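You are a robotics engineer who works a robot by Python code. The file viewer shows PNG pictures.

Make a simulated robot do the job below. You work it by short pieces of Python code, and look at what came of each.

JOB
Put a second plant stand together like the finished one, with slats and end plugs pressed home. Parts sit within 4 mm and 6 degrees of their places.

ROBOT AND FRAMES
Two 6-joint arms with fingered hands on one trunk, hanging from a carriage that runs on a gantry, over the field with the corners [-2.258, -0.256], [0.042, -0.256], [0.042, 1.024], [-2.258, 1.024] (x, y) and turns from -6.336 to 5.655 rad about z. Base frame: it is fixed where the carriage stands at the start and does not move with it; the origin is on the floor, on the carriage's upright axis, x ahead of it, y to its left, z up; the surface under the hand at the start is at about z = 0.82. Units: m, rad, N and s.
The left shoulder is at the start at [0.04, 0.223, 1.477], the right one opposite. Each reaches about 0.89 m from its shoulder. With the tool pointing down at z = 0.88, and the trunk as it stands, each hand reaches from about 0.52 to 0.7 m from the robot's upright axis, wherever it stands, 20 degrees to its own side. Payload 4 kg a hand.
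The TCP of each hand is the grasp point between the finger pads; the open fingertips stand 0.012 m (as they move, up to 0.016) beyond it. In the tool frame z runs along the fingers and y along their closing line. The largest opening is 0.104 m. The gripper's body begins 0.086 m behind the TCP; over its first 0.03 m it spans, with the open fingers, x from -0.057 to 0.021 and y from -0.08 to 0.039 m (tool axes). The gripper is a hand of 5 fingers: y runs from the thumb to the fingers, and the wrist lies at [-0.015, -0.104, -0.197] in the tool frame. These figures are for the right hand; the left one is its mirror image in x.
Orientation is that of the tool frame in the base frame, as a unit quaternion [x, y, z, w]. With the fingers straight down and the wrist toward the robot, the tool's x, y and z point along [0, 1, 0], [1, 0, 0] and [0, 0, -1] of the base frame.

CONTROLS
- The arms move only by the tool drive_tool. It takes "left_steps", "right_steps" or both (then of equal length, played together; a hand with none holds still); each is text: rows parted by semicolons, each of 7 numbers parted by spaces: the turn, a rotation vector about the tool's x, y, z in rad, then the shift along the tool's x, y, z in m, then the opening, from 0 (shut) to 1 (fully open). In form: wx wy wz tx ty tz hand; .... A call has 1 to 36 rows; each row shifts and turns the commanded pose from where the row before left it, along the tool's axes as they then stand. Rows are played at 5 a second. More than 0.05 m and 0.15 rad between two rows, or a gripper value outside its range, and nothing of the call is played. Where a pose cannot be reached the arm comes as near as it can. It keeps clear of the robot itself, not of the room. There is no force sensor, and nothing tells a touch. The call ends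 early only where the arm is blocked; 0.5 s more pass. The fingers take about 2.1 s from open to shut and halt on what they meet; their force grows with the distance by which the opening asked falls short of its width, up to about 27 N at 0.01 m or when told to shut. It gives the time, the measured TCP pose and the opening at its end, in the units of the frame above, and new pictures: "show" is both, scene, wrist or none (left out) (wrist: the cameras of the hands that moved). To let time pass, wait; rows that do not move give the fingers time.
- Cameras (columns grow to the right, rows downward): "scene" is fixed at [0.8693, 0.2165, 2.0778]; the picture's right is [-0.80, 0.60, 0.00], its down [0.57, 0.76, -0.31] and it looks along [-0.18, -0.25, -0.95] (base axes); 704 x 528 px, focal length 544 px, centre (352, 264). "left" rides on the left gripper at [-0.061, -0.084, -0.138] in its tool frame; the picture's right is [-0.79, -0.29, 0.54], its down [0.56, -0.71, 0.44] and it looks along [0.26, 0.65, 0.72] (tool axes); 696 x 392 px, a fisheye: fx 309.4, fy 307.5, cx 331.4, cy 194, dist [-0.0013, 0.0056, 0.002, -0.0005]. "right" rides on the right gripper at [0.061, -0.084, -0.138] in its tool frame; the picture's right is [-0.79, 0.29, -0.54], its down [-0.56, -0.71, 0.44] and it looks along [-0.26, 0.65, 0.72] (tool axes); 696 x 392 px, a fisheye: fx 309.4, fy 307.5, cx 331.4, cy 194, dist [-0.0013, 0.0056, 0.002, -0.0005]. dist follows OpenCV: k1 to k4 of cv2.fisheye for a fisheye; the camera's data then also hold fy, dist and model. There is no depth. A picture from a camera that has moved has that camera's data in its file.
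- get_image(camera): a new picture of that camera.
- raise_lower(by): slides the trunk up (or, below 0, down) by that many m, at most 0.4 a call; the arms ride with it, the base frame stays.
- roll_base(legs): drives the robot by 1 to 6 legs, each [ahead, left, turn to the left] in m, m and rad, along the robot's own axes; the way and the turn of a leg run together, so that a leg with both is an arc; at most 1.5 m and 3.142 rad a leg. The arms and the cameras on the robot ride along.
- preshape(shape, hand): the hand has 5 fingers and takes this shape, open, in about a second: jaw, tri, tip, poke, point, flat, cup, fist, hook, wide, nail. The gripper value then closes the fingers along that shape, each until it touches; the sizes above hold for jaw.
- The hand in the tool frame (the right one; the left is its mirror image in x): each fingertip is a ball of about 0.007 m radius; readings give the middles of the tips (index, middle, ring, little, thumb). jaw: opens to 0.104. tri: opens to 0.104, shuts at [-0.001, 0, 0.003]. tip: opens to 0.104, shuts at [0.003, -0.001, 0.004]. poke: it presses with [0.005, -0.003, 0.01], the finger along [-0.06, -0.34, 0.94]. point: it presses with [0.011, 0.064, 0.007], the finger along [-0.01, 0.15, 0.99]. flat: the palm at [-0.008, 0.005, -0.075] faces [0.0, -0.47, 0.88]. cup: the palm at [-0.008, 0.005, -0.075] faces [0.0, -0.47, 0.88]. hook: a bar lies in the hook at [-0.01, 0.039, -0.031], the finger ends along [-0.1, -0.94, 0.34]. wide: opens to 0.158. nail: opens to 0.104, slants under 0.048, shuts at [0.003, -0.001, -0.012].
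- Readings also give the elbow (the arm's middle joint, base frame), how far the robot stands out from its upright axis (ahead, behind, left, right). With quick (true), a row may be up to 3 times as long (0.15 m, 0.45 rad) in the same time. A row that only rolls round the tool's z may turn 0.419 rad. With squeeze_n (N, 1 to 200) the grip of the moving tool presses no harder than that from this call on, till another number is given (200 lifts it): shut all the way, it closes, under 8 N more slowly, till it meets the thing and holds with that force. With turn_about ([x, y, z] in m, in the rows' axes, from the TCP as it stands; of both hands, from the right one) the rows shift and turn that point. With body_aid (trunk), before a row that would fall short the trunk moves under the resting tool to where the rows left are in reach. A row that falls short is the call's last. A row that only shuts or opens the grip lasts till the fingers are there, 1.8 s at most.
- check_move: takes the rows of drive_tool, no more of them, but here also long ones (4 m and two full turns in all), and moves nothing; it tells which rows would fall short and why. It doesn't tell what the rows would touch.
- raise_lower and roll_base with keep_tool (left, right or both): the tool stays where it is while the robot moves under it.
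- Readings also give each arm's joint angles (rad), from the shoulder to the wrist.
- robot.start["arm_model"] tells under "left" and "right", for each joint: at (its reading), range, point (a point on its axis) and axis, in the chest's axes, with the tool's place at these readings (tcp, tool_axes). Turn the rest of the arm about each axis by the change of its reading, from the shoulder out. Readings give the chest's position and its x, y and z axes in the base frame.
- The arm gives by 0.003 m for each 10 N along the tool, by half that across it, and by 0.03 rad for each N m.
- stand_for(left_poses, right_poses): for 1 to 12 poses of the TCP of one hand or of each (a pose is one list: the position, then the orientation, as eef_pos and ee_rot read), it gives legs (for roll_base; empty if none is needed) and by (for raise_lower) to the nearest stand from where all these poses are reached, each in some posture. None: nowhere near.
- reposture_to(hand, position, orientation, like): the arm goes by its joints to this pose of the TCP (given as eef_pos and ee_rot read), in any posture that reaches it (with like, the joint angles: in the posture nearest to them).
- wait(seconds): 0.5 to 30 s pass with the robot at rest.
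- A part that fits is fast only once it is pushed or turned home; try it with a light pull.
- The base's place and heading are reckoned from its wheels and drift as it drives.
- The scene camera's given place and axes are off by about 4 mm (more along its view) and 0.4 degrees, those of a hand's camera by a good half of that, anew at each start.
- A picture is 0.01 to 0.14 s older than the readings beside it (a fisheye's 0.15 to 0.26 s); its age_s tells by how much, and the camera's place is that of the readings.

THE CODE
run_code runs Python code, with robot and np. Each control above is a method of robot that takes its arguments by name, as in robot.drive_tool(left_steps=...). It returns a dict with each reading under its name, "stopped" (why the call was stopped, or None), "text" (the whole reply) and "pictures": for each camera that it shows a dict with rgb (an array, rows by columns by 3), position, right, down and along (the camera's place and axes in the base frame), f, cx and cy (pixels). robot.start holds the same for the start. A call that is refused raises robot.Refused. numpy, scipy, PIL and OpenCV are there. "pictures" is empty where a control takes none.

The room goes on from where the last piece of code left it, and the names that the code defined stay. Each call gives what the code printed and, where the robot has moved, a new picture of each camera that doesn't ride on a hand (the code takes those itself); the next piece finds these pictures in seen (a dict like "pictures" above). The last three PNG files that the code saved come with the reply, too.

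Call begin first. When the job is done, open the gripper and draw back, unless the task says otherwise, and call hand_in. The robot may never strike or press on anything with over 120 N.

Request:
begin()

```text
The code runs in /workdir/runs/start0.
t: 0.0
left_eef_pos: [0.5933, 0.4255, 1.1036]
left_ee_rot: [0.707, 0.707, 0.0, 0.0]
left_opening: 0.1037
left_shape: jaw
left_fingertips: [[-0.0111, 0.057, 0.0031], [0.0095, 0.0588, 0.0042], [0.0312, 0.0592, -0.0002], [0.0552, 0.0558, -0.018], [0.0001, -0.0591, 0.002]]
left_joint angles: [0.415, 0.424, 0.0, 1.569, 0.424, -1.337, -0.002]
left_elbow: [0.1934, 0.3653, 1.2033]
right_eef_pos: [0.4785, -0.391, 1.1799]
right_ee_rot: [0.707, 0.707, 0.0, 0.0]
right_opening: 0.1037
right_shape: jaw
right_fingertips: [[0.0109, 0.0578, 0.0023], [-0.0099, 0.0595, 0.0041], [-0.0312, 0.0584, -0.0002], [-0.0552, 0.055, -0.0183], [0.0, -0.0589, 0.0021]]
right_joint angles: [0.115, 0.691, 0.0, 2.175, 0.581, -1.532, 0.37]
right_elbow: [0.1004, -0.4422, 1.216]
trunk travel left (down, up): [-0.65, 0.15]
robot x, y, heading: [0.0018, -0.0022, 0.002]
stands out: [0.668, 0.094, 0.487, 0.52]
chest position: [0.0003, 0.0002, 1.4771]
chest axes: [[1.0, 0.0, 0.0], [0.0, 1.0, 0.0], [0.0, 0.0, 1.0]]
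at 0 s; pictures: scene
```

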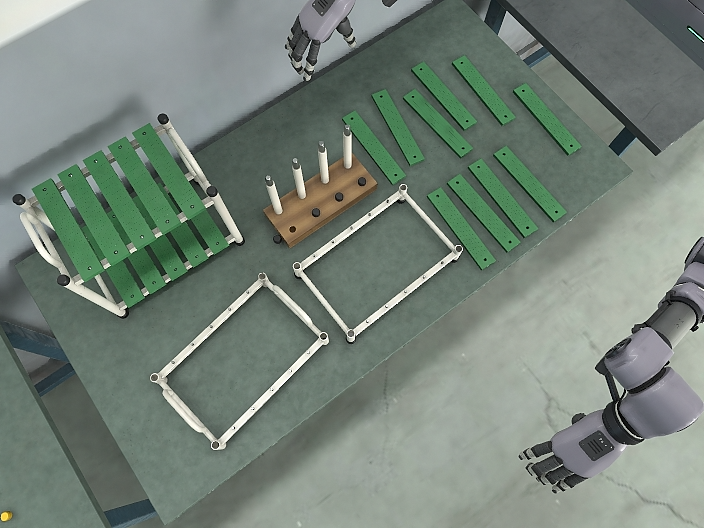

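```python
import numpy as np, cv2, json, time
from PIL import Image
print(robot.start.keys())
for k,v in robot.start.items():
    if k not in ('pictures','text'): print(k, v)
p=robot.start['pictures']['scene']
print({k:v for k,v in p.items() if k!='rgb'})
im=Image.fromarray(p['rgb']); im.resize((1408*1,1056),Image.LANCZOS).save('s0.png')
for c in ('left','right'):
    r=robot.get_image(camera=c)
    q=r['pictures'][c]
    print({k:v for k,v in q.items() if k!='rgb'})
    Image.fromarray(q['rgb']).resize((1392,784),Image.LANCZOS).save(c+'0.png')
```

```text
dict_keys(['stopped', 'text', 't', 'left_eef_pos', 'left_ee_rot', 'left_opening', 'left_shape', 'left_fingertips', 'left_joint angles', 'left_elbow', 'right_eef_pos', 'right_ee_rot', 'right_opening', 'right_shape', 'right_fingertips', 'right_joint angles', 'right_elbow', 'trunk travel left (down, up)', 'robot x, y, heading', 'stands out', 'chest position', 'chest axes', 'pictures', 'arm_model'])
stopped None
t 0.0
left_eef_pos [0.5933, 0.4255, 1.1036]
left_ee_rot [0.707, 0.707, 0.0, 0.0]
left_opening 0.1037
left_shape jaw
left_fingertips [[-0.0111, 0.057, 0.0031], [0.0095, 0.0588, 0.0042], [0.0312, 0.0592, -0.0002], [0.0552, 0.0558, -0.018], [0.0001, -0.0591, 0.002]]
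left_joint angles [0.415, 0.424, 0.0, 1.569, 0.424, -1.337, -0.002]
left_elbow [0.1934, 0.3653, 1.2033]
right_eef_pos [0.4785, -0.391, 1.1799]
right_ee_rot [0.707, 0.707, 0.0, 0.0]
right_opening 0.1037
right_shape jaw
right_fingertips [[0.0109, 0.0578, 0.0023], [-0.0099, 0.0595, 0.0041], [-0.0312, 0.0584, -0.0002], [-0.0552, 0.055, -0.0183], [0.0, -0.0589, 0.0021]]
right_joint angles [0.115, 0.691, 0.0, 2.175, 0.581, -1.532, 0.37]
right_elbow [0.1004, -0.4422, 1.216]
trunk travel left (down, up) [-0.65, 0.15]
robot x, y, heading [0.0018, -0.0022, 0.002]
stands out [0.668, 0.094, 0.487, 0.52]
chest position [0.0003, 0.0002, 1.4771]
chest axes [[1.0, 0.0, 0.0], [0.0, 1.0, 0.0], [0.0, 0.0, 1.0]]
arm_model {'left': {'at': [0.41486, 0.42342, 0.0, 1.56835, 0.42359, -1.33745, -0.00105], 'range': [[-1.15192, 2.96706], [-0.40143, 2.56563], [0.0, 0.0], [0.03491, 2.51327], [-2.86234, 2.86234], [-2.00713, 2.00713], [-3.00197, 3.00197]], 'point': [[0.04, 0.1524, 0.0], [0.04, 0.223, 0.0], [0.0779, 0.2654, -0.0861], [0.1941, 0.3644, -0.2749], [0.2957, 0.3769, -0.2606], [0.4881, 0.4397, -0.1764], [0.5212, 0.4397, -0.2203]], 'axis': [[0.0, -1.0, 0.0], [0.9152, 0.0, 0.403], [0.0, 0.0, 0.0], [0.1656, -0.9117, -0.376], [-0.9161, -0.001, -0.401], [0.0008, -1.0, 0.0006], [-0.6019, 0.0, 0.7986]], 'slides': [False, False, False, False, False, False, False], 'tcp': [0.5926, 0.4247, -0.3736], 'tool_axes': [[0.0, 1.0, 0.0], [1.0, 0.0, 0.0001], [0.0001, 0.0, -1.0]]}, 'right': {'at': [0.11554, 0.6908, 0.0, 2.17451, 0.58207, -1.5324, 0.37001], 'range': [[-1.15192, 2.96706], [-0.40143, 2.56563], [0.0, 0.0], [0.03491, 2.51327], [-2.86234, 2.86234], [-2.00713, 2.00713], [-3.00197, 3.00197]], 'point': [[0.04, -0.1523, 0.0], [0.04, -0.223, 0.0], [0.0492, -0.2888, -0.079], [0.1006, -0.4423, -0.26], [0.1958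, -0.4224, -0.2247], [0.375, -0.4047, -0.0999], [0.4081, -0.4048, -0.1438]], 'axis': [[0.0, -1.0, 0.0], [-0.9933, 0.0, -0.1152], [0.0, 0.0, 0.0], [-0.0734, -0.7707, 0.6329], [0.7673, 0.3617, 0.5295], [0.2888, -0.9322, 0.2182], [0.6015, -0.0006, -0.7989]], 'slides': [False, False, False, False, False, False, False], 'tcp': [0.4794, -0.3899, -0.2971], 'tool_axes': [[0.0, 1.0, -0.0008], [1.0, 0.0, -0.0004], [-0.0004, -0.0008, -1.0]]}}
{'position': array([0.8693, 0.2165, 2.0778]), 'right': array([-0.803 ,  0.5959,  0.    ]), 'down': array([ 0.5666,  0.7635, -0.3099]), 'along': array([-0.1847, -0.2489, -0.9508]), 'f': 544.0, 'cx': 352.0, 'cy': 264.0, 'age_s': 0.105}
{'position': array([0.5093, 0.3637, 1.2411]), 'right': array([-0.2885, -0.7895, -0.5417]), 'down': array([-0.7059,  0.5577, -0.4368]), 'along': array([ 0.6469,  0.2563, -0.7182]), 'f': 309.4, 'cx': 331.4, 'cy': 194.0, 'fy': 307.5, 'dist': array([-0.0013,  0.0056,  0.002 , -0.0005]), 'model': 'fisheye', 'age_s': 0.184}
{'position': array([ 0.3948, -0.3288,  1.3162]), 'right': array([ 0.2894, -0.7883,  0.543 ]), 'down': array([-0.7054, -0.5591, -0.4357]), 'along': array([ 0.647 , -0.2569, -0.7178]), 'f': 309.4, 'cx': 331.4, 'cy': 194.0, 'fy': 307.5, 'dist': array([-0.0013,  0.0056,  0.002 , -0.0005]), 'model': 'fisheye', 'age_s': 0.183}
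at 0 s; pictures: s0.png, left0.png, right0.png
```

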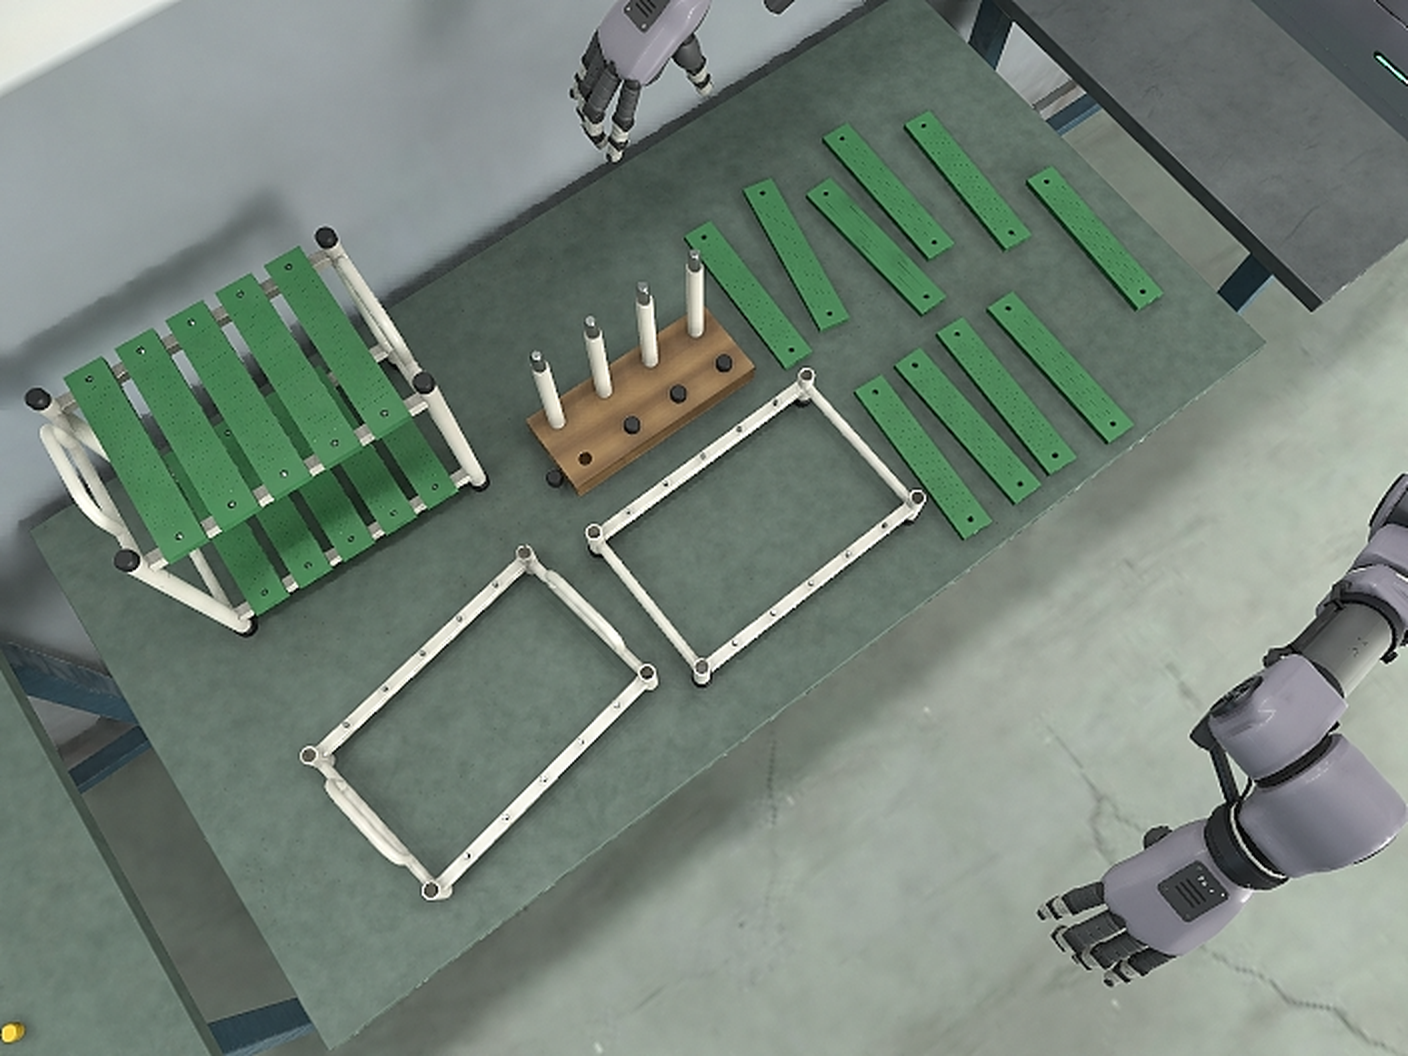

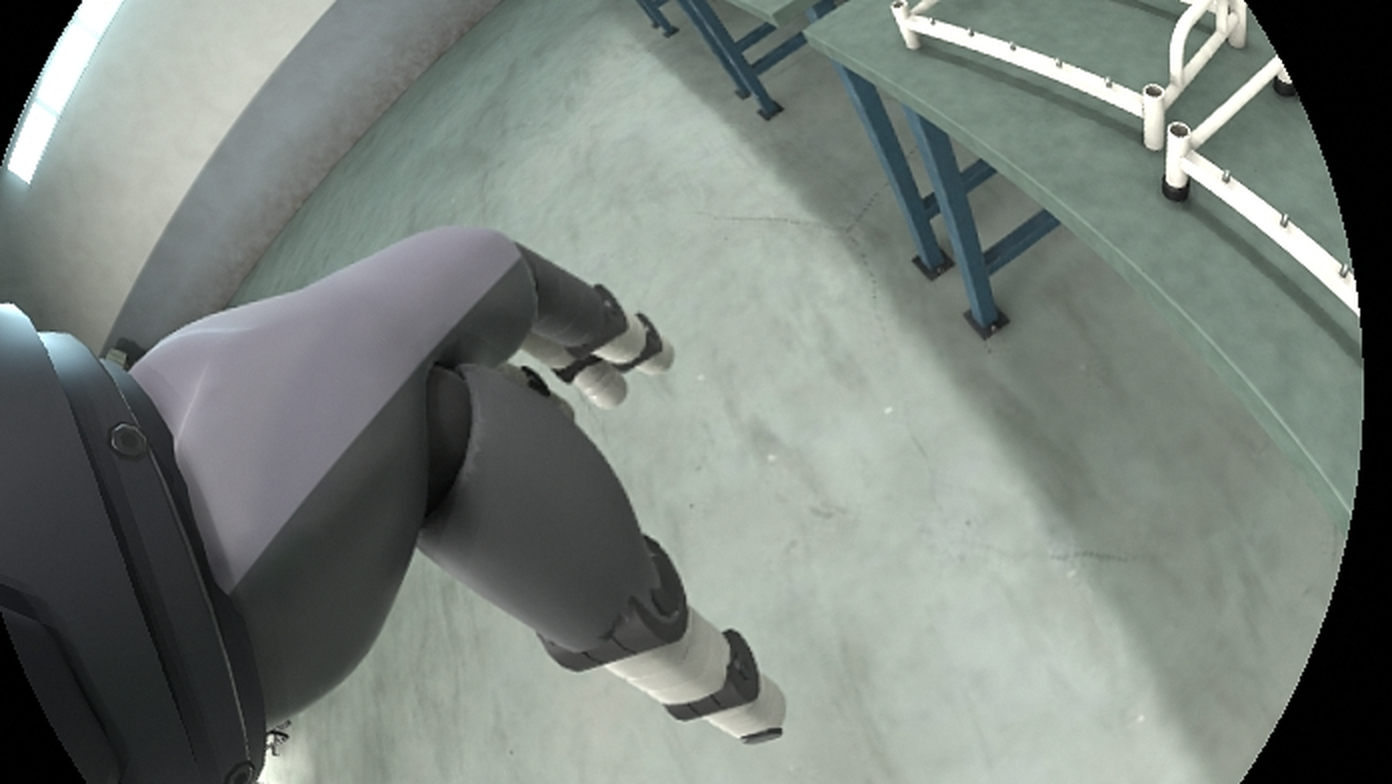

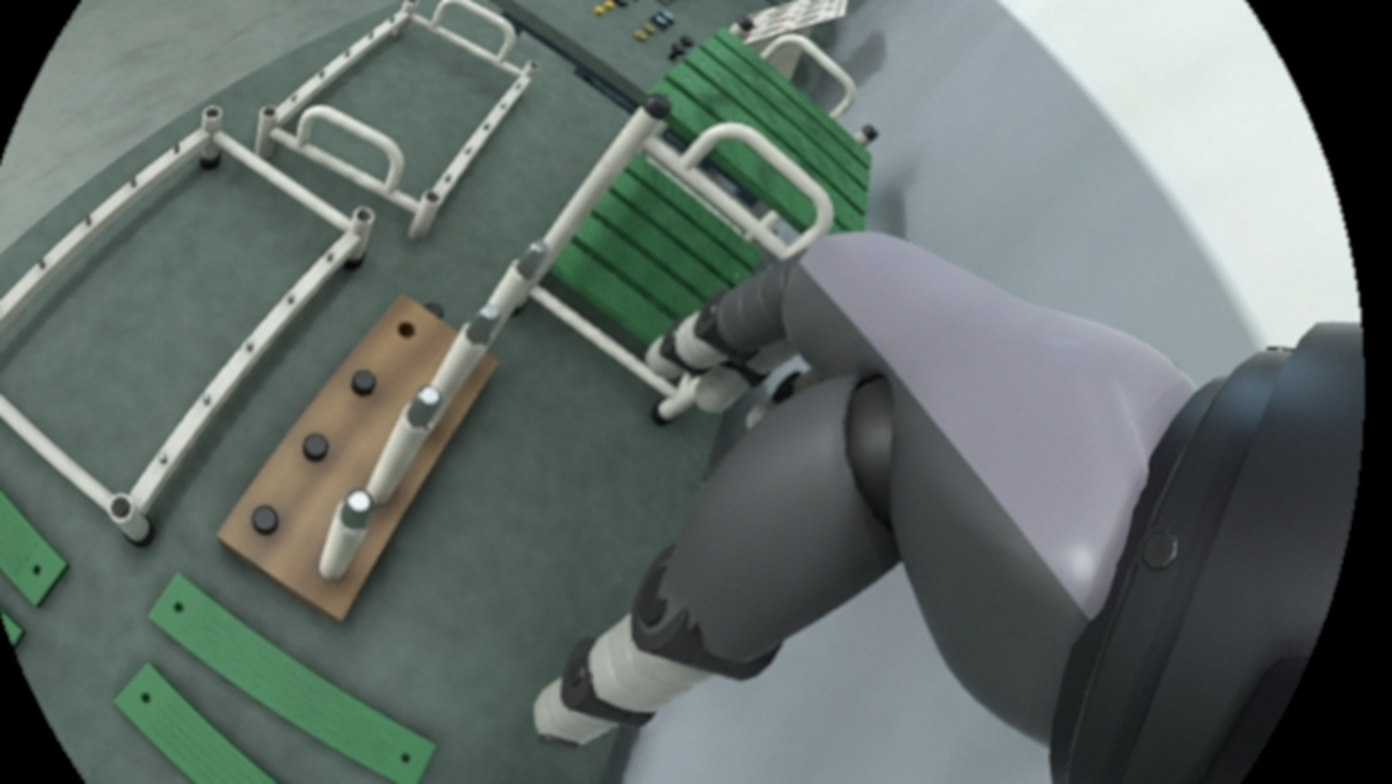

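```python
from scipy.spatial.transform import Rotation as Rot
def ray(p,u,v):
    if p.get('model')=='fisheye':
        K=np.array([[p['f'],0,p['cx']],[0,p['fy'],p['cy']],[0,0,1.]])
        x=(u-p['cx'])/p['f']; y=(v-p['cy'])/p['fy']
        td=np.hypot(x,y); th=td; k=p['dist']
        for i in range(10):
            f=th*(1+k[0]*th**2+k[1]*th**4+k[2]*th**6+k[3]*th**8)-td
            df=1+3*k[0]*th**2+5*k[1]*th**4+7*k[2]*th**6+9*k[3]*th**8
            th-=f/df
        s=np.sin(th)/max(td,1e-9)
        d=x*s*np.array(p['right'])+y*s*np.array(p['down'])+np.cos(th)*np.array(p['along'])
    else:
        d=(u-p['cx'])/p['f']*np.array(p['right'])+(v-p['cy'])/p['f']*np.array(p['down'])+np.array(p['along'])
    return np.array(p['position']), d/np.linalg.norm(d)
def onz(p,u,v,z):
    o,d=ray(p,u,v); return o+d*(z-o[2])/d[2]
def proj(p,X):
    X=np.asarray(X,float)-np.array(p['position'])
    x=X@np.array(p['right']); y=X@np.array(p['down']); z=X@np.array(p['along'])
    if p.get('model')=='fisheye':
        r=np.hypot(x,y); th=np.arctan2(r,z); k=p['dist']
        td=th*(1+k[0]*th**2+k[1]*th**4+k[2]*th**6+k[3]*th**8)
        return np.stack([p['cx']+p['f']*td*x/np.maximum(r,1e-9), p['cy']+p['fy']*td*y/np.maximum(r,1e-9)],-1)
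    return np.stack([p['cx']+p['f']*x/z,p['cy']+p['f']*y/z],-1)
S0=robot.start['pictures']['scene']
np.set_printoptions(precision=4,suppress=True,linewidth=160)
for n,(u,v,z) in dict(tA=(1265,342,.82),tB=(335,1050,.82),tC=(20,528,.82),tD=(905,0,.82),
  lf1=(806,376,.88),lf2=(917,497,.88),lf3=(701,667,.88),lf4=(594,532,.88),
  uf1=(524,552,.88),uf2=(647,673,.88),uf3=(431,890,.88),uf4=(308,755,.88),
  fs1=(480,485,.83),fs2=(248,630,.83),
  post1=(556,425,.85),post2=(604,394,.85),post3=(650,363,.85),post4=(696,333,.85),
  plug0=(555,478,.83),hole=(585,458,.85),plug1=(632,425,.86),plug2=(678,394,.86),plug3=(724,363,.86),
  sl1a=(704,237,.83),sl1b=(791,350,.83),sl10a=(1046,181,.83),sl10b=(1143,292,.83)).items():
    print(n,onz(S0,u/2,v/2,z))
def crop(p,u0,v0,u1,v1,s,name):
    im=Image.fromarray(p['rgb']).crop((u0,v0,u1,v1)).resize(((u1-u0)*s,(v1-v0)*s),Image.BICUBIC); im.save(name)
crop(S0,0,100,260,330,5,'a.png')
crop(S0,240,100,480,350,5,'b.png')
crop(S0,130,250,360,460,5,'c.png')
```

```text
tA [-0.1052  0.1154  0.82  ]
tB [1.2805 0.1196 0.82  ]
tC [ 1.2928 -0.6084  0.82  ]
tD [-0.0862 -0.5839  0.82  ]
lf1 [ 0.4217 -0.1791  0.88  ]
lf2 [0.414  0.0207 0.88  ]
lf3 [0.7361 0.0315 0.88  ]
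lf4 [ 0.7417 -0.169   0.88  ]
uf1 [ 0.8201 -0.1971  0.88  ]
uf2 [0.7883 0.0012 0.88  ]
uf3 [1.1026 0.0524 0.88  ]
uf4 [ 1.1356 -0.145   0.88  ]
fs1 [ 0.8138 -0.3176  0.83  ]
fs2 [ 1.1303 -0.3274  0.83  ]
post1 [ 0.6973 -0.3195  0.85  ]
post2 [ 0.6262 -0.3185  0.85  ]
post3 [ 0.5558 -0.3191  0.85  ]
post4 [ 0.4848 -0.3185  0.85  ]
plug0 [ 0.735  -0.2706  0.83  ]
hole [ 0.6934 -0.2626  0.85  ]
plug1 [ 0.6245 -0.2601  0.86  ]
plug2 [ 0.5553 -0.2601  0.86  ]
plug3 [ 0.4848 -0.2601  0.86  ]
sl1a [ 0.3859 -0.4349  0.83  ]
sl1b [ 0.3957 -0.2357  0.83  ]
sl10a [-0.0356 -0.2303  0.83  ]
sl10b [-0.0227 -0.0293  0.83  ]
at 0 s; pictures: a.png, b.png, c.png
```

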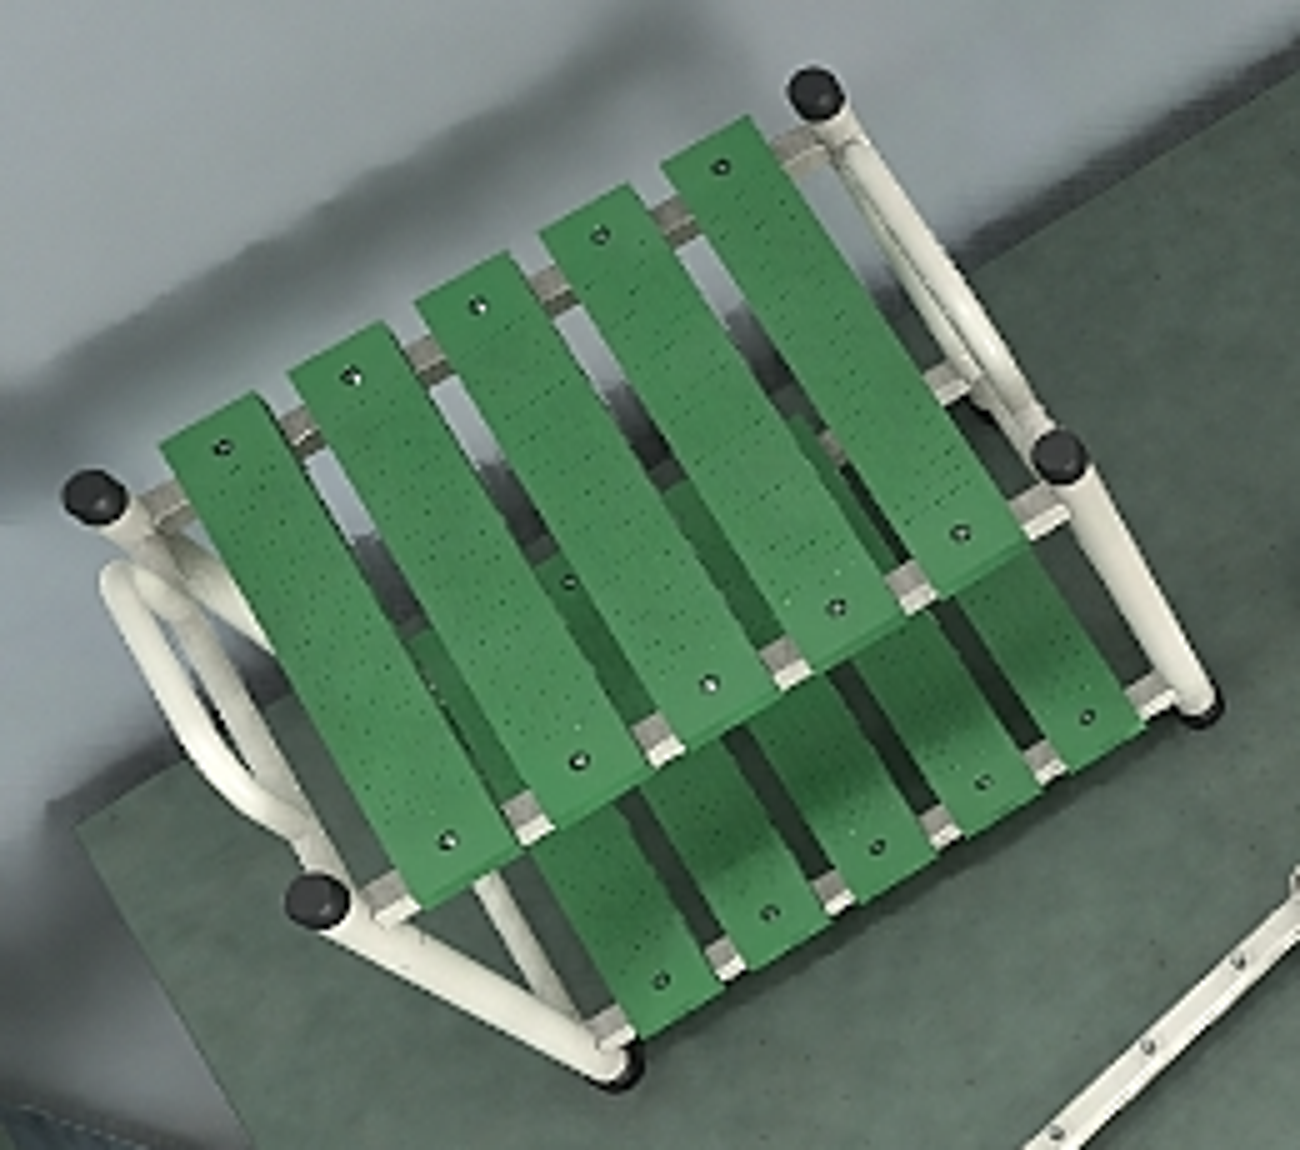

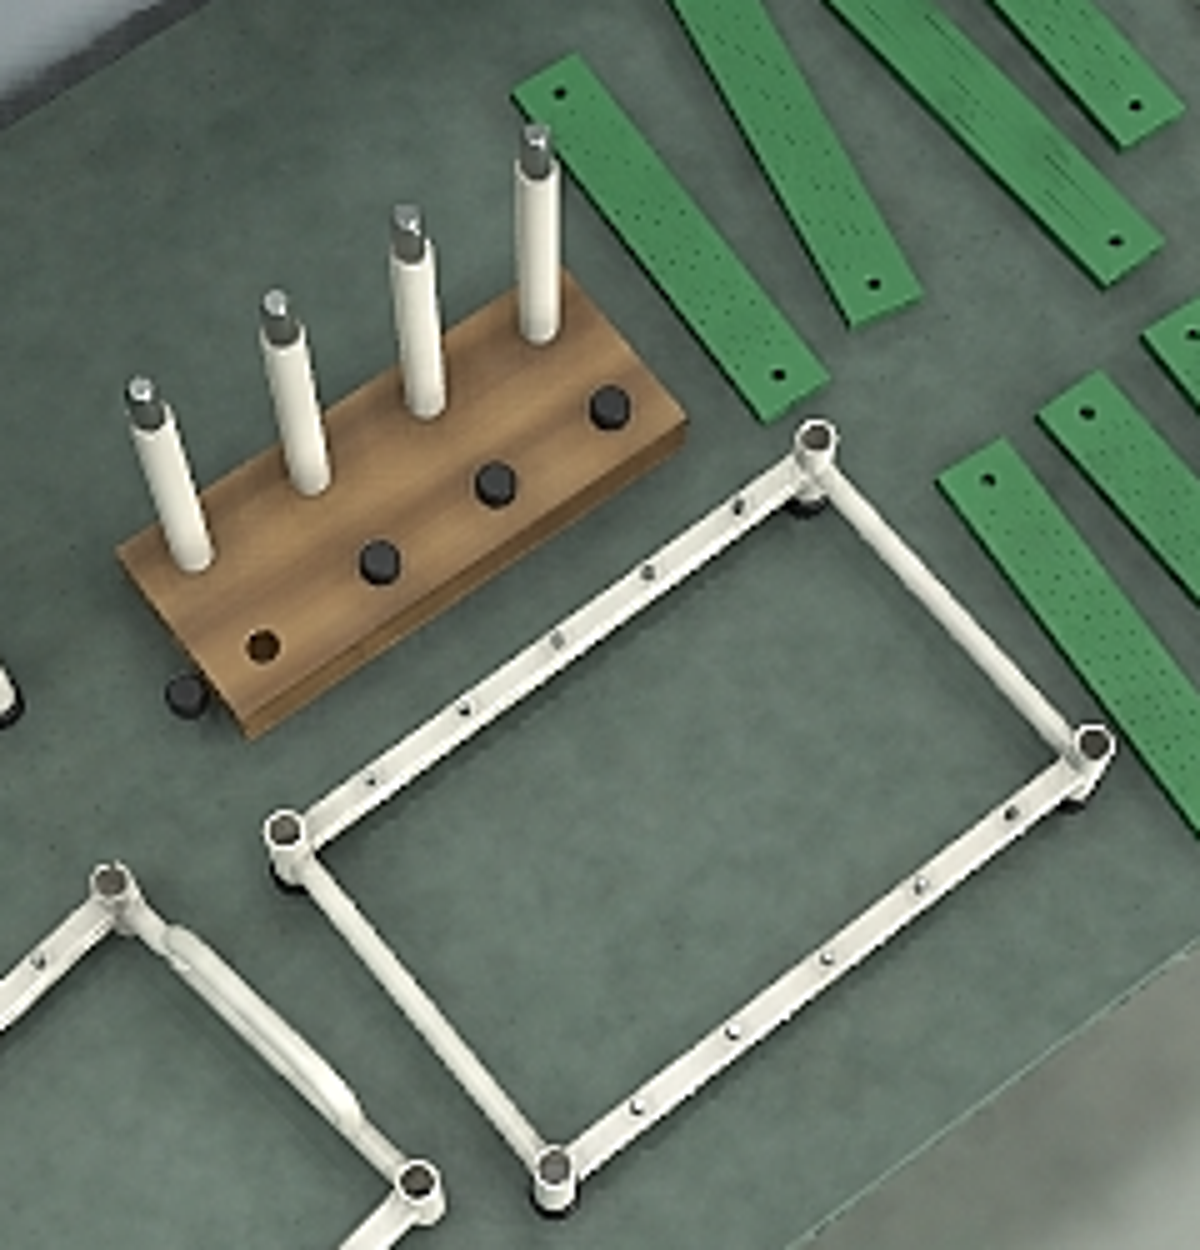

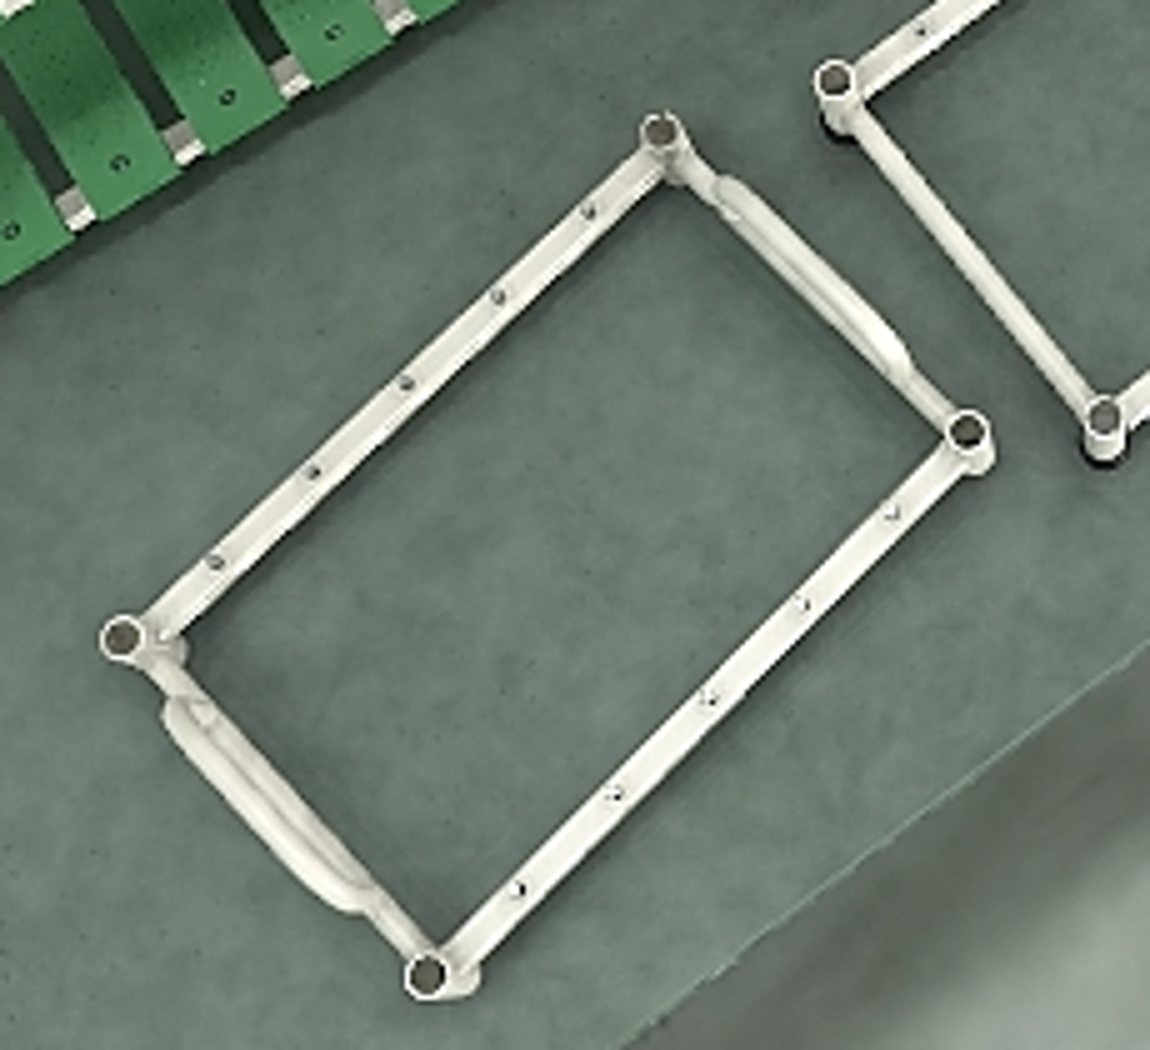

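```python
def Rdown(yaw):
    # fingers down, tool y (thumb->fingers) along direction yaw
    y=np.array([np.cos(yaw),np.sin(yaw),0]); z=np.array([0,0,-1.]); x=np.cross(y,z)
    return np.stack([x,y,z],1)
def pose(p,R): return [float(v) for v in p]+[float(v) for v in Rot.from_matrix(R).as_quat()]
for p,yaw in [((1.12,-0.05,0.9),0),((1.12,-0.05,0.9),-np.pi/2),((0.8,-0.1,0.9),0),((0.58,-0.08,0.9),0),((0.58,-0.08,0.9),-np.pi/2),((0.0,-0.12,0.83),0),((0.0,-0.12,0.83),-np.pi/2)]:
    for h in ('left','right'):
        try:
            r=robot.stand_for(**{h+'_poses':[pose(p,Rdown(yaw))]})
            print(p,round(yaw,2),h,r['text'])
        except Exception as e: print(p,yaw,h,'ERR',e)
print(r)
```

```text
(1.12, -0.05, 0.9) 0 left legs: None
by: None
(1.12, -0.05, 0.9) 0 right legs: None
by: None
(1.12, -0.05, 0.9) -1.57 left legs: None
by: None
(1.12, -0.05, 0.9) -1.57 right legs: None
by: None
(0.8, -0.1, 0.9) 0 left legs: [[0.0423, -0.15, 0.0], [0.0, 0.0, -0.524]]
by: -0.3
(0.8, -0.1, 0.9) 0 right legs: [[0.0423, 0.0, 0.0], [0.0, 0.0, 0.524]]
by: -0.3
(0.58, -0.08, 0.9) 0 left legs: [[0.0423, -0.075, 0.0], [0.0, 0.0, -0.262]]
by: -0.1
(0.58, -0.08, 0.9) 0 right legs: [[0.0423, 0.0, 0.0], [0.0, 0.0, 0.262]]
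by: 0.0
(0.58, -0.08, 0.9) -1.57 left legs: [[0.0423, -0.075, 0.0]]
by: -0.3
(0.58, -0.08, 0.9) -1.57 right legs: [[0.0423, 0.075, 0.0], [0.0, 0.0, 0.262]]
by: -0.1
(0.0, -0.12, 0.83) 0 left legs: [[-0.075, -0.225, 0.0]]
by: 0.0
(0.0, -0.12, 0.83) 0 right legs: [[-0.075, 0.0, 0.0]]
by: 0.0
(0.0, -0.12, 0.83) -1.57 left legs: [[0.0, -0.15, 0.0]]
by: 0.0
(0.0, -0.12, 0.83) -1.57 right legs: [[0.0, 0.15, 0.0]]
by: 0.0
{'stopped': None, 'text': 'legs: [[0.0, 0.15, 0.0]]\nby: 0.0', 'legs': [[0.0, 0.15, 0.0]], 'by': 0.0, 'pictures': {}}
at 0 s; pictures: scene
```

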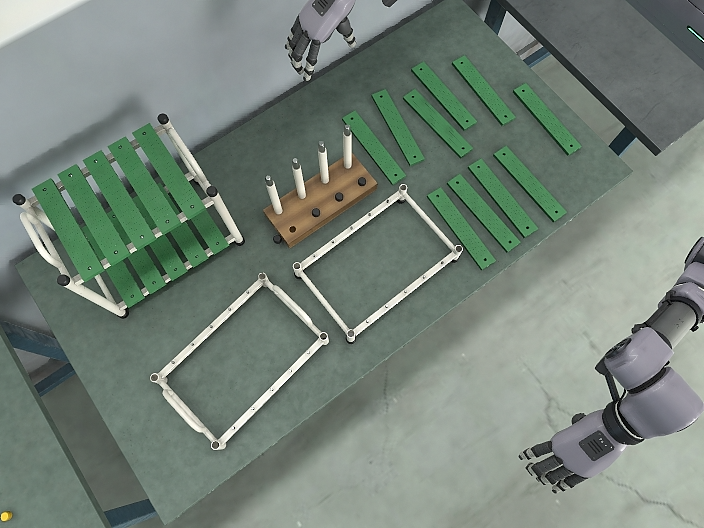

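```python
from scipy.optimize import least_squares
AM=robot.start['arm_model']
def rotv(v): return Rot.from_rotvec(v).as_matrix()
def rod(a,t):
    c,s=np.cos(t),np.sin(t); K=np.array([[0,-a[2],a[1]],[a[2],0,-a[0]],[-a[1],a[0],0]])
    return np.eye(3)+s*K+(1-c)*K@K
ARM={}
for h in ('left','right'):
    m=AM[h]; ax=np.array(m['axis']); n=np.linalg.norm(ax,axis=1); ax[n>0]/=n[n>0][:,None]
    R0=np.array(m['tool_axes']).T; U,_,Vt=np.linalg.svd(R0)
    ARM[h]=dict(at=np.array(m['at']),rng=np.array(m['range']),pt=np.array(m['point']),ax=ax,tcp=np.array(m['tcp']),R=U@Vt)
JI=[0,1,3,4,5,6]
def fk(h,q,full=False):
    m=ARM[h]; R=np.eye(3); t=np.zeros(3); pts=[]; axs=[]
    for j in JI:
        pts.append(R@m['pt'][j]+t); axs.append(R@m['ax'][j])
        Rj=rod(m['ax'][j],q[j]-m['at'][j]); tj=m['pt'][j]-Rj@m['pt'][j]
        t=R@tj+t; R=R@Rj
    p=R@m['tcp']+t; Rt=R@m['R']
    if full: return p,Rt,np.array(pts),np.array(axs)
    return p,Rt
def ik(h,p,R,q0=None,it=60):
    # p,R in chest frame
    m=ARM[h]; q=np.array(m['at'] if q0 is None else q0,float)
    for i in range(it):
        pp,RR,pts,axs=fk(h,q,True)
        e=np.r_[p-pp,0.25*Rot.from_matrix(R@RR.T).as_rotvec()]
        if np.linalg.norm(e)<2e-5: break
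        J=np.vstack([np.cross(axs,pp-pts).T,0.25*axs.T])
        dq=np.linalg.solve(J.T@J+2e-4*np.eye(6),J.T@e)
        s=np.abs(dq).max()
        if s>0.4: dq*=0.4/s
        q[JI]+=dq; q=np.clip(q,m['rng'][:,0],m['rng'][:,1])
    pp,RR,pts,axs=fk(h,q,True)
    err=np.linalg.norm(np.r_[p-pp,0.25*Rot.from_matrix(R@RR.T).as_rotvec()])
    J=np.vstack([np.cross(axs,pp-pts).T,0.25*axs.T])
    marg=np.minimum(q-m['rng'][:,0],m['rng'][:,1]-q)[JI].min()
    return q,err,marg,np.linalg.svd(J)[1][-1],pts
def Rz(a): return rod(np.array([0,0,1.]),a)
def ikw(h,p,R,base,q0=None):
    # base = x,y,heading,chestz
    Rb=Rz(base[2]); c=np.array([base[0],base[1],base[3]])
    q,err,marg,sv,pts=ik(h,Rb.T@(np.array(p)-c),Rb.T@R,q0)
    return q,err,marg,sv,pts@Rb.T+c
for h in ('left','right'):
    print(h,fk(h,robot.start[h+'_joint angles']))
# reach map for left hand fingers down
for cz in (1.477,1.35,1.25):
  print('chest z',cz)
  for y in (0.4,0.3,0.2,0.1,0.0,-0.1):
    s=''
    for x in np.arange(0.2,0.9,0.05):
        q,err,marg,sv,pts=ikw('left',(x,y,0.85),Rdown(0),(0,0,0,cz))
        s+=' %5.2f'%(marg if err<1e-3 else -1)
    print('y=%5.2f'%y,s)
print('x      ',' '.join('%5.2f'%x for x in np.arange(0.2,0.9,0.05)))
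```

```text
left (array([ 0.5928,  0.4249, -0.3732]), array([[ 0.0009,  1.    ,  0.0013],
       [ 1.    , -0.0009,  0.0008],
       [ 0.0008,  0.0013, -1.    ]]))
right (array([ 0.4794, -0.39  , -0.297 ]), array([[ 0.0002,  1.    ,  0.0002],
       [ 1.    , -0.0002, -0.0017],
       [-0.0017,  0.0002, -1.    ]]))
chest z 1.477
y= 0.40   0.37  0.51  0.65  0.77  0.74  0.71  0.67  0.64  0.52 -1.00 -1.00 -1.00 -1.00 -1.00
y= 0.30   0.40  0.50  0.50  0.49  0.48  0.47  0.47  0.46  0.45 -1.00 -1.00 -1.00 -1.00 -1.00
y= 0.20   0.15  0.16  0.17  0.19  0.21  0.23  0.25  0.27  0.28 -1.00 -1.00 -1.00 -1.00 -1.00
y= 0.10  -1.00 -1.00 -1.00 -1.00 -1.00  0.02  0.06  0.10  0.13 -1.00 -1.00 -1.00 -1.00 -1.00
y= 0.00  -1.00 -1.00 -1.00 -1.00 -1.00 -1.00 -1.00 -1.00 -1.00 -1.00 -1.00 -1.00 -1.00 -1.00
y=-0.10  -1.00 -1.00 -1.00 -1.00 -1.00 -1.00 -1.00 -1.00 -1.00 -1.00 -1.00 -1.00 -1.00 -1.00
chest z 1.35
y= 0.40  -1.00  0.21  0.40  0.46  0.56  0.69  0.79  0.73  0.68  0.64  0.22 -1.00 -1.00 -1.00
y= 0.30   0.18  0.22  0.28  0.37  0.48  0.51  0.49  0.48  0.47  0.46  0.45 -1.00 -1.00 -1.00
y= 0.20  -1.00 -1.00  0.01  0.06  0.11  0.15  0.18  0.22  0.24  0.26  0.28 -1.00 -1.00 -1.00
y= 0.10  -1.00 -1.00 -1.00 -1.00 -1.00 -1.00 -1.00 -1.00  0.04  0.09  0.13 -1.00 -1.00 -1.00
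y= 0.00  -1.00 -1.00 -1.00 -1.00 -1.00 -1.00 -1.00 -1.00 -1.00 -1.00 -1.00 -1.00 -1.00 -1.00
y=-0.10  -1.00 -1.00 -1.00 -1.00 -1.00 -1.00 -1.00 -1.00 -1.00 -1.00 -1.00 -1.00 -1.00 -1.00
chest z 1.25
y= 0.40  -1.00 -1.00 -1.00 -1.00  0.30  0.43  0.60  0.69  0.72  0.68  0.64 -1.00 -1.00 -1.00
y= 0.30  -1.00 -1.00 -1.00  0.09  0.22  0.37  0.52  0.50  0.48  0.47  0.46  0.45 -1.00 -1.00
y= 0.20  -1.00 -1.00 -1.00 -1.00 -1.00  0.07  0.13  0.17  0.21  0.24  0.27  0.29 -1.00 -1.00
y= 0.10  -1.00 -1.00 -1.00 -1.00 -1.00 -1.00 -1.00 -1.00 -1.00  0.03  0.09  0.13 -1.00 -1.00
y= 0.00  -1.00 -1.00 -1.00 -1.00 -1.00 -1.00 -1.00 -1.00 -1.00 -1.00 -1.00 -1.00 -1.00 -1.00
y=-0.10  -1.00 -1.00 -1.00 -1.00 -1.00 -1.00 -1.00 -1.00 -1.00 -1.00 -1.00 -1.00 -1.00 -1.00
x        0.20  0.25  0.30  0.35  0.40  0.45  0.50  0.55  0.60  0.65  0.70  0.75  0.80  0.85
at 0 s; pictures: none, as the robot has not moved
```

```python
ST={'r':robot.start}
GR={'left':1.0,'right':1.0}
def upd(r):
    if 'left_eef_pos' in r: ST['r']=r
    if r.get('stopped'): print('STOPPED:',r['stopped'])
    return r
def cur(h):
    r=ST['r']; return np.array(r[h+'_eef_pos'],float),Rot.from_quat(r[h+'_ee_rot']).as_matrix()
def rows_between(p0,R0,p1,R1,g0,g1,v=0.035,w=0.11,n=None):
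    dp=np.array(p1)-p0; dr=Rot.from_matrix(R0.T@R1).as_rotvec()
    if n is None: n=max(1,int(np.ceil(max(np.linalg.norm(dp)/v,np.linalg.norm(dr)/w)-1e-6)))
    rows=[]; R=R0.copy()
    for i in range(n):
        t=R.T@dp/n; rows.append(list(dr/n)+list(t)+[g0+(g1-g0)*(i+1)/n]); R=R@rotv(dr/n)
    return rows
def fmt(rows): return '; '.join(' '.join('%.6f'%x for x in r) for r in rows)
def play(h,rows,**kw):
    r=None
    for i in range(0,len(rows),36):
        r=upd(robot.drive_tool(**{h+'_steps':fmt(rows[i:i+36])},**kw))
        GR[h]=rows[min(i+35,len(rows)-1)][6]
        if r['stopped']: break
    return r
def goto(h,p,R=None,g=None,v=0.035,w=0.11,**kw):
    p0,R0=cur(h)
    if R is None: R=R0
    if g is None: g=GR[h]
    r=play(h,rows_between(p0,R0,np.array(p,float),R,GR[h],g,v,w),**kw)
    p1,R1=cur(h)
    e=np.linalg.norm(p1-p); er=np.linalg.norm(Rot.from_matrix(R1.T@R).as_rotvec())
    if e>0.003 or er>0.02: print('goto off by',p1-p,er)
    return r
def status(h='right'):
    r=ST['r']; p,R=cur(h)
    print('t',r['t'],h,p,'z',R[:,2],'y',R[:,1],'open',r[h+'_opening'],'q',r[h+'_joint angles'],'base',r['robot x, y, heading'],'chest',r['chest position'])
PICS={}
def snap(c,name=None,s=2,save=True):
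    r=robot.get_image(camera=c); q=r['pictures'][c]
    if 'left_eef_pos' in r: ST['r']=r
    if c!='scene':
        q['tcp'],q['R']=cur(c)
    if name:
        PICS[name]=q
        if save:
            im=Image.fromarray(q['rgb']); im.resize((im.width*s,im.height*s),Image.BICUBIC).save(name+'.png')
    return q
r=upd(robot.roll_base(legs=[[0.0,0.2,0.0]])); print(r['text'])
r=robot.get_image(camera='right'); print(r.keys()); print(r['text'])
q=snap('right','r1')
```

```text
t: 1.8
left_eef_pos: [0.594, 0.6249, 1.103]
left_ee_rot: [0.708, 0.706, 0.0, 0.0]
left_opening: 0.1037
left_shape: jaw
left_fingertips: [[-0.0111, 0.057, 0.0031], [0.0095, 0.0588, 0.0042], [0.0312, 0.0592, -0.0002], [0.0552, 0.0558, -0.018], [0.0001, -0.0591, 0.002]]
left_joint angles: [0.415, 0.424, 0.0, 1.569, 0.424, -1.337, -0.002]
left_elbow: [0.1964, 0.5632, 1.2027]
right_eef_pos: [0.4793, -0.189, 1.1783]
right_ee_rot: [0.708, 0.706, 0.0, 0.0]
right_opening: 0.1037
right_shape: jaw
right_fingertips: [[0.0109, 0.0578, 0.0023], [-0.0099, 0.0595, 0.0041], [-0.0312, 0.0584, -0.0002], [-0.0552, 0.055, -0.0183], [0.0, -0.0589, 0.0021]]
right_joint angles: [0.115, 0.691, 0.0, 2.175, 0.581, -1.532, 0.37]
right_elbow: [0.0999, -0.2404, 1.2173]
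trunk travel left (down, up): [-0.65, 0.15]
robot x, y, heading: [-0.0009, 0.204, -0.005]
stands out: [0.669, 0.094, 0.487, 0.52]
chest position: [-0.0005, 0.2019, 1.4768]
chest axes: [[1.0, -0.0016, 0.0], [0.0016, 1.0, 0.0002], [0.0, -0.0002, 1.0]]
dict_keys(['stopped', 'text', 'taken', 'pictures'])
taken
at 2 s; pictures: scene, r1.png
```

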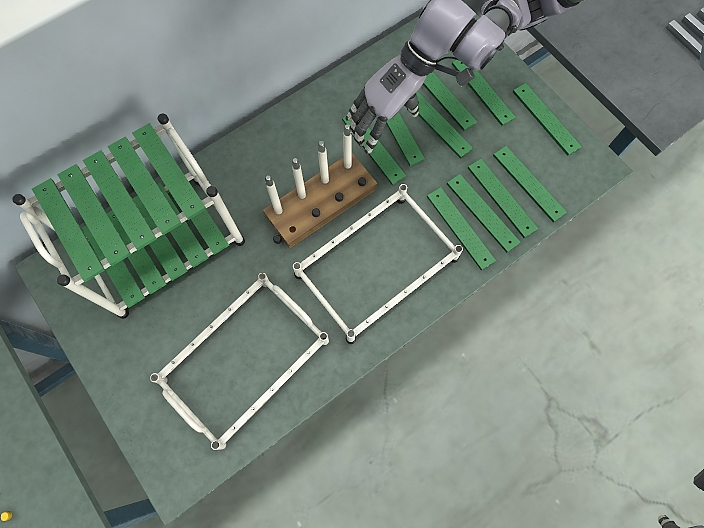

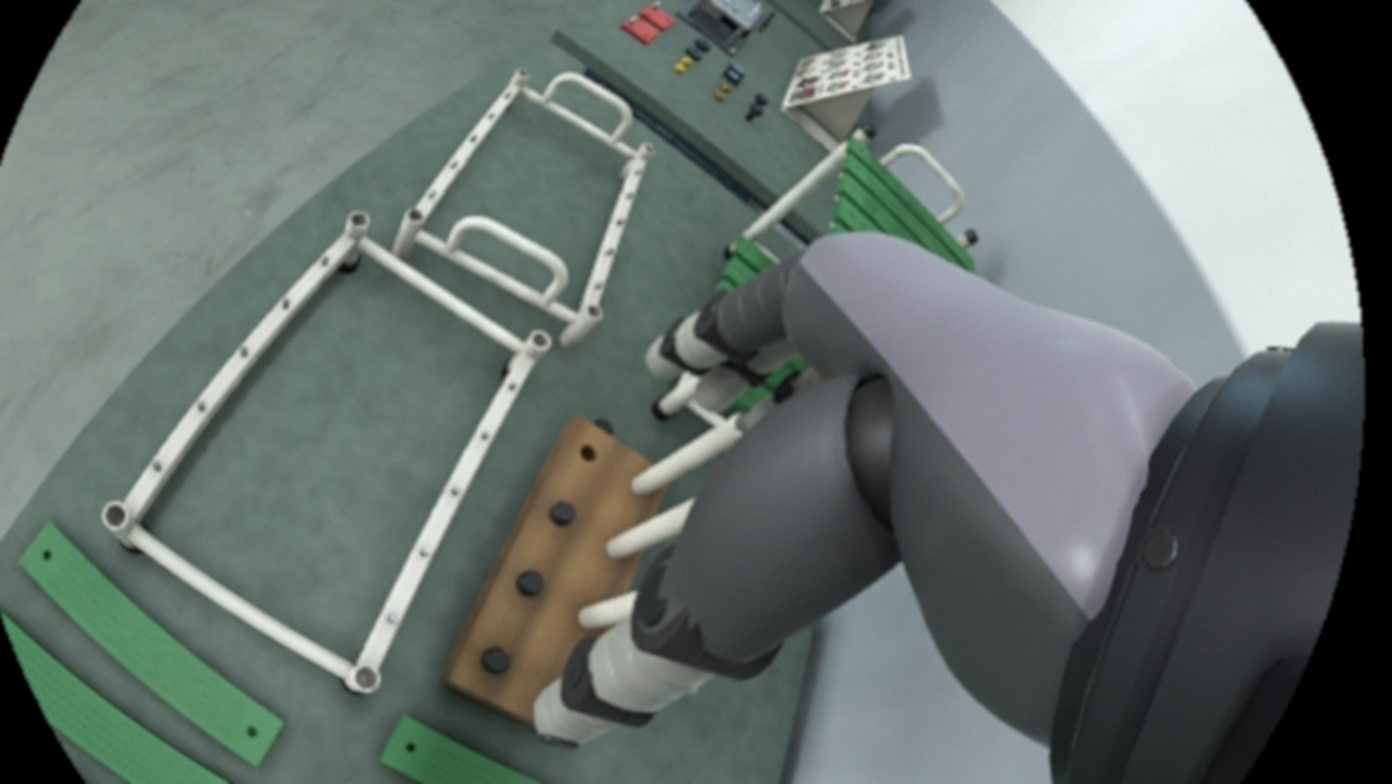

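```python
r=upd(robot.roll_base(legs=[[0.04,0.0,0.0]]))
r=upd(robot.raise_lower(by=-0.08)); status()
goto('right',(0.52,-0.10,1.05),Rdown(0)); status()
robot.wait(seconds=0.5)
snap('right','v1')
goto('right',(0.68,-0.10,1.03),Rdown(0)); status()
upd(robot.wait(seconds=0.5)); status()
snap('right','v2');
```

```text
t 4.5 right [ 0.5205 -0.189   1.1011] z [-0.0014 -0.0014 -1.    ] y [ 1.     -0.0028 -0.0014] open 0.1037 q [0.117, 0.693, 0.0, 2.176, 0.583, -1.534, 0.372] base [0.0427, 0.2019, 0.0] chest [0.0409, 0.2015, 1.3971]
t 5.6 right [ 0.5188 -0.0999  1.049 ] z [-0.0014 -0.0014 -1.    ] y [ 1.     -0.0028 -0.0014] open 0.1037 q [0.138, 0.148, 0.0, 2.154, 0.127, -1.641, 0.08] base [0.0426, 0.2019, 0.0] chest [0.0409, 0.2013, 1.3971]
t 7.5 right [ 0.6812 -0.1013  1.0296] z [-0.      0.0057 -1.    ] y [1.     0.0085 0.    ] open 0.1037 q [0.548, 0.08, 0.0, 1.473, 0.093, -1.375, -0.016] base [0.0427, 0.2019, 0.0] chest [0.0407, 0.2015, 1.397]
t 8.0 right [ 0.6811 -0.1012  1.0295] z [ 0.0042  0.0043 -1.    ] y [1.     0.0085 0.0043] open 0.1037 q [0.545, 0.08, 0.0, 1.477, 0.091, -1.372, -0.014] base [0.0426, 0.2019, 0.0] chest [0.0408, 0.2015, 1.397]
at 8 s; pictures: scene, v1.png, v2.png
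```

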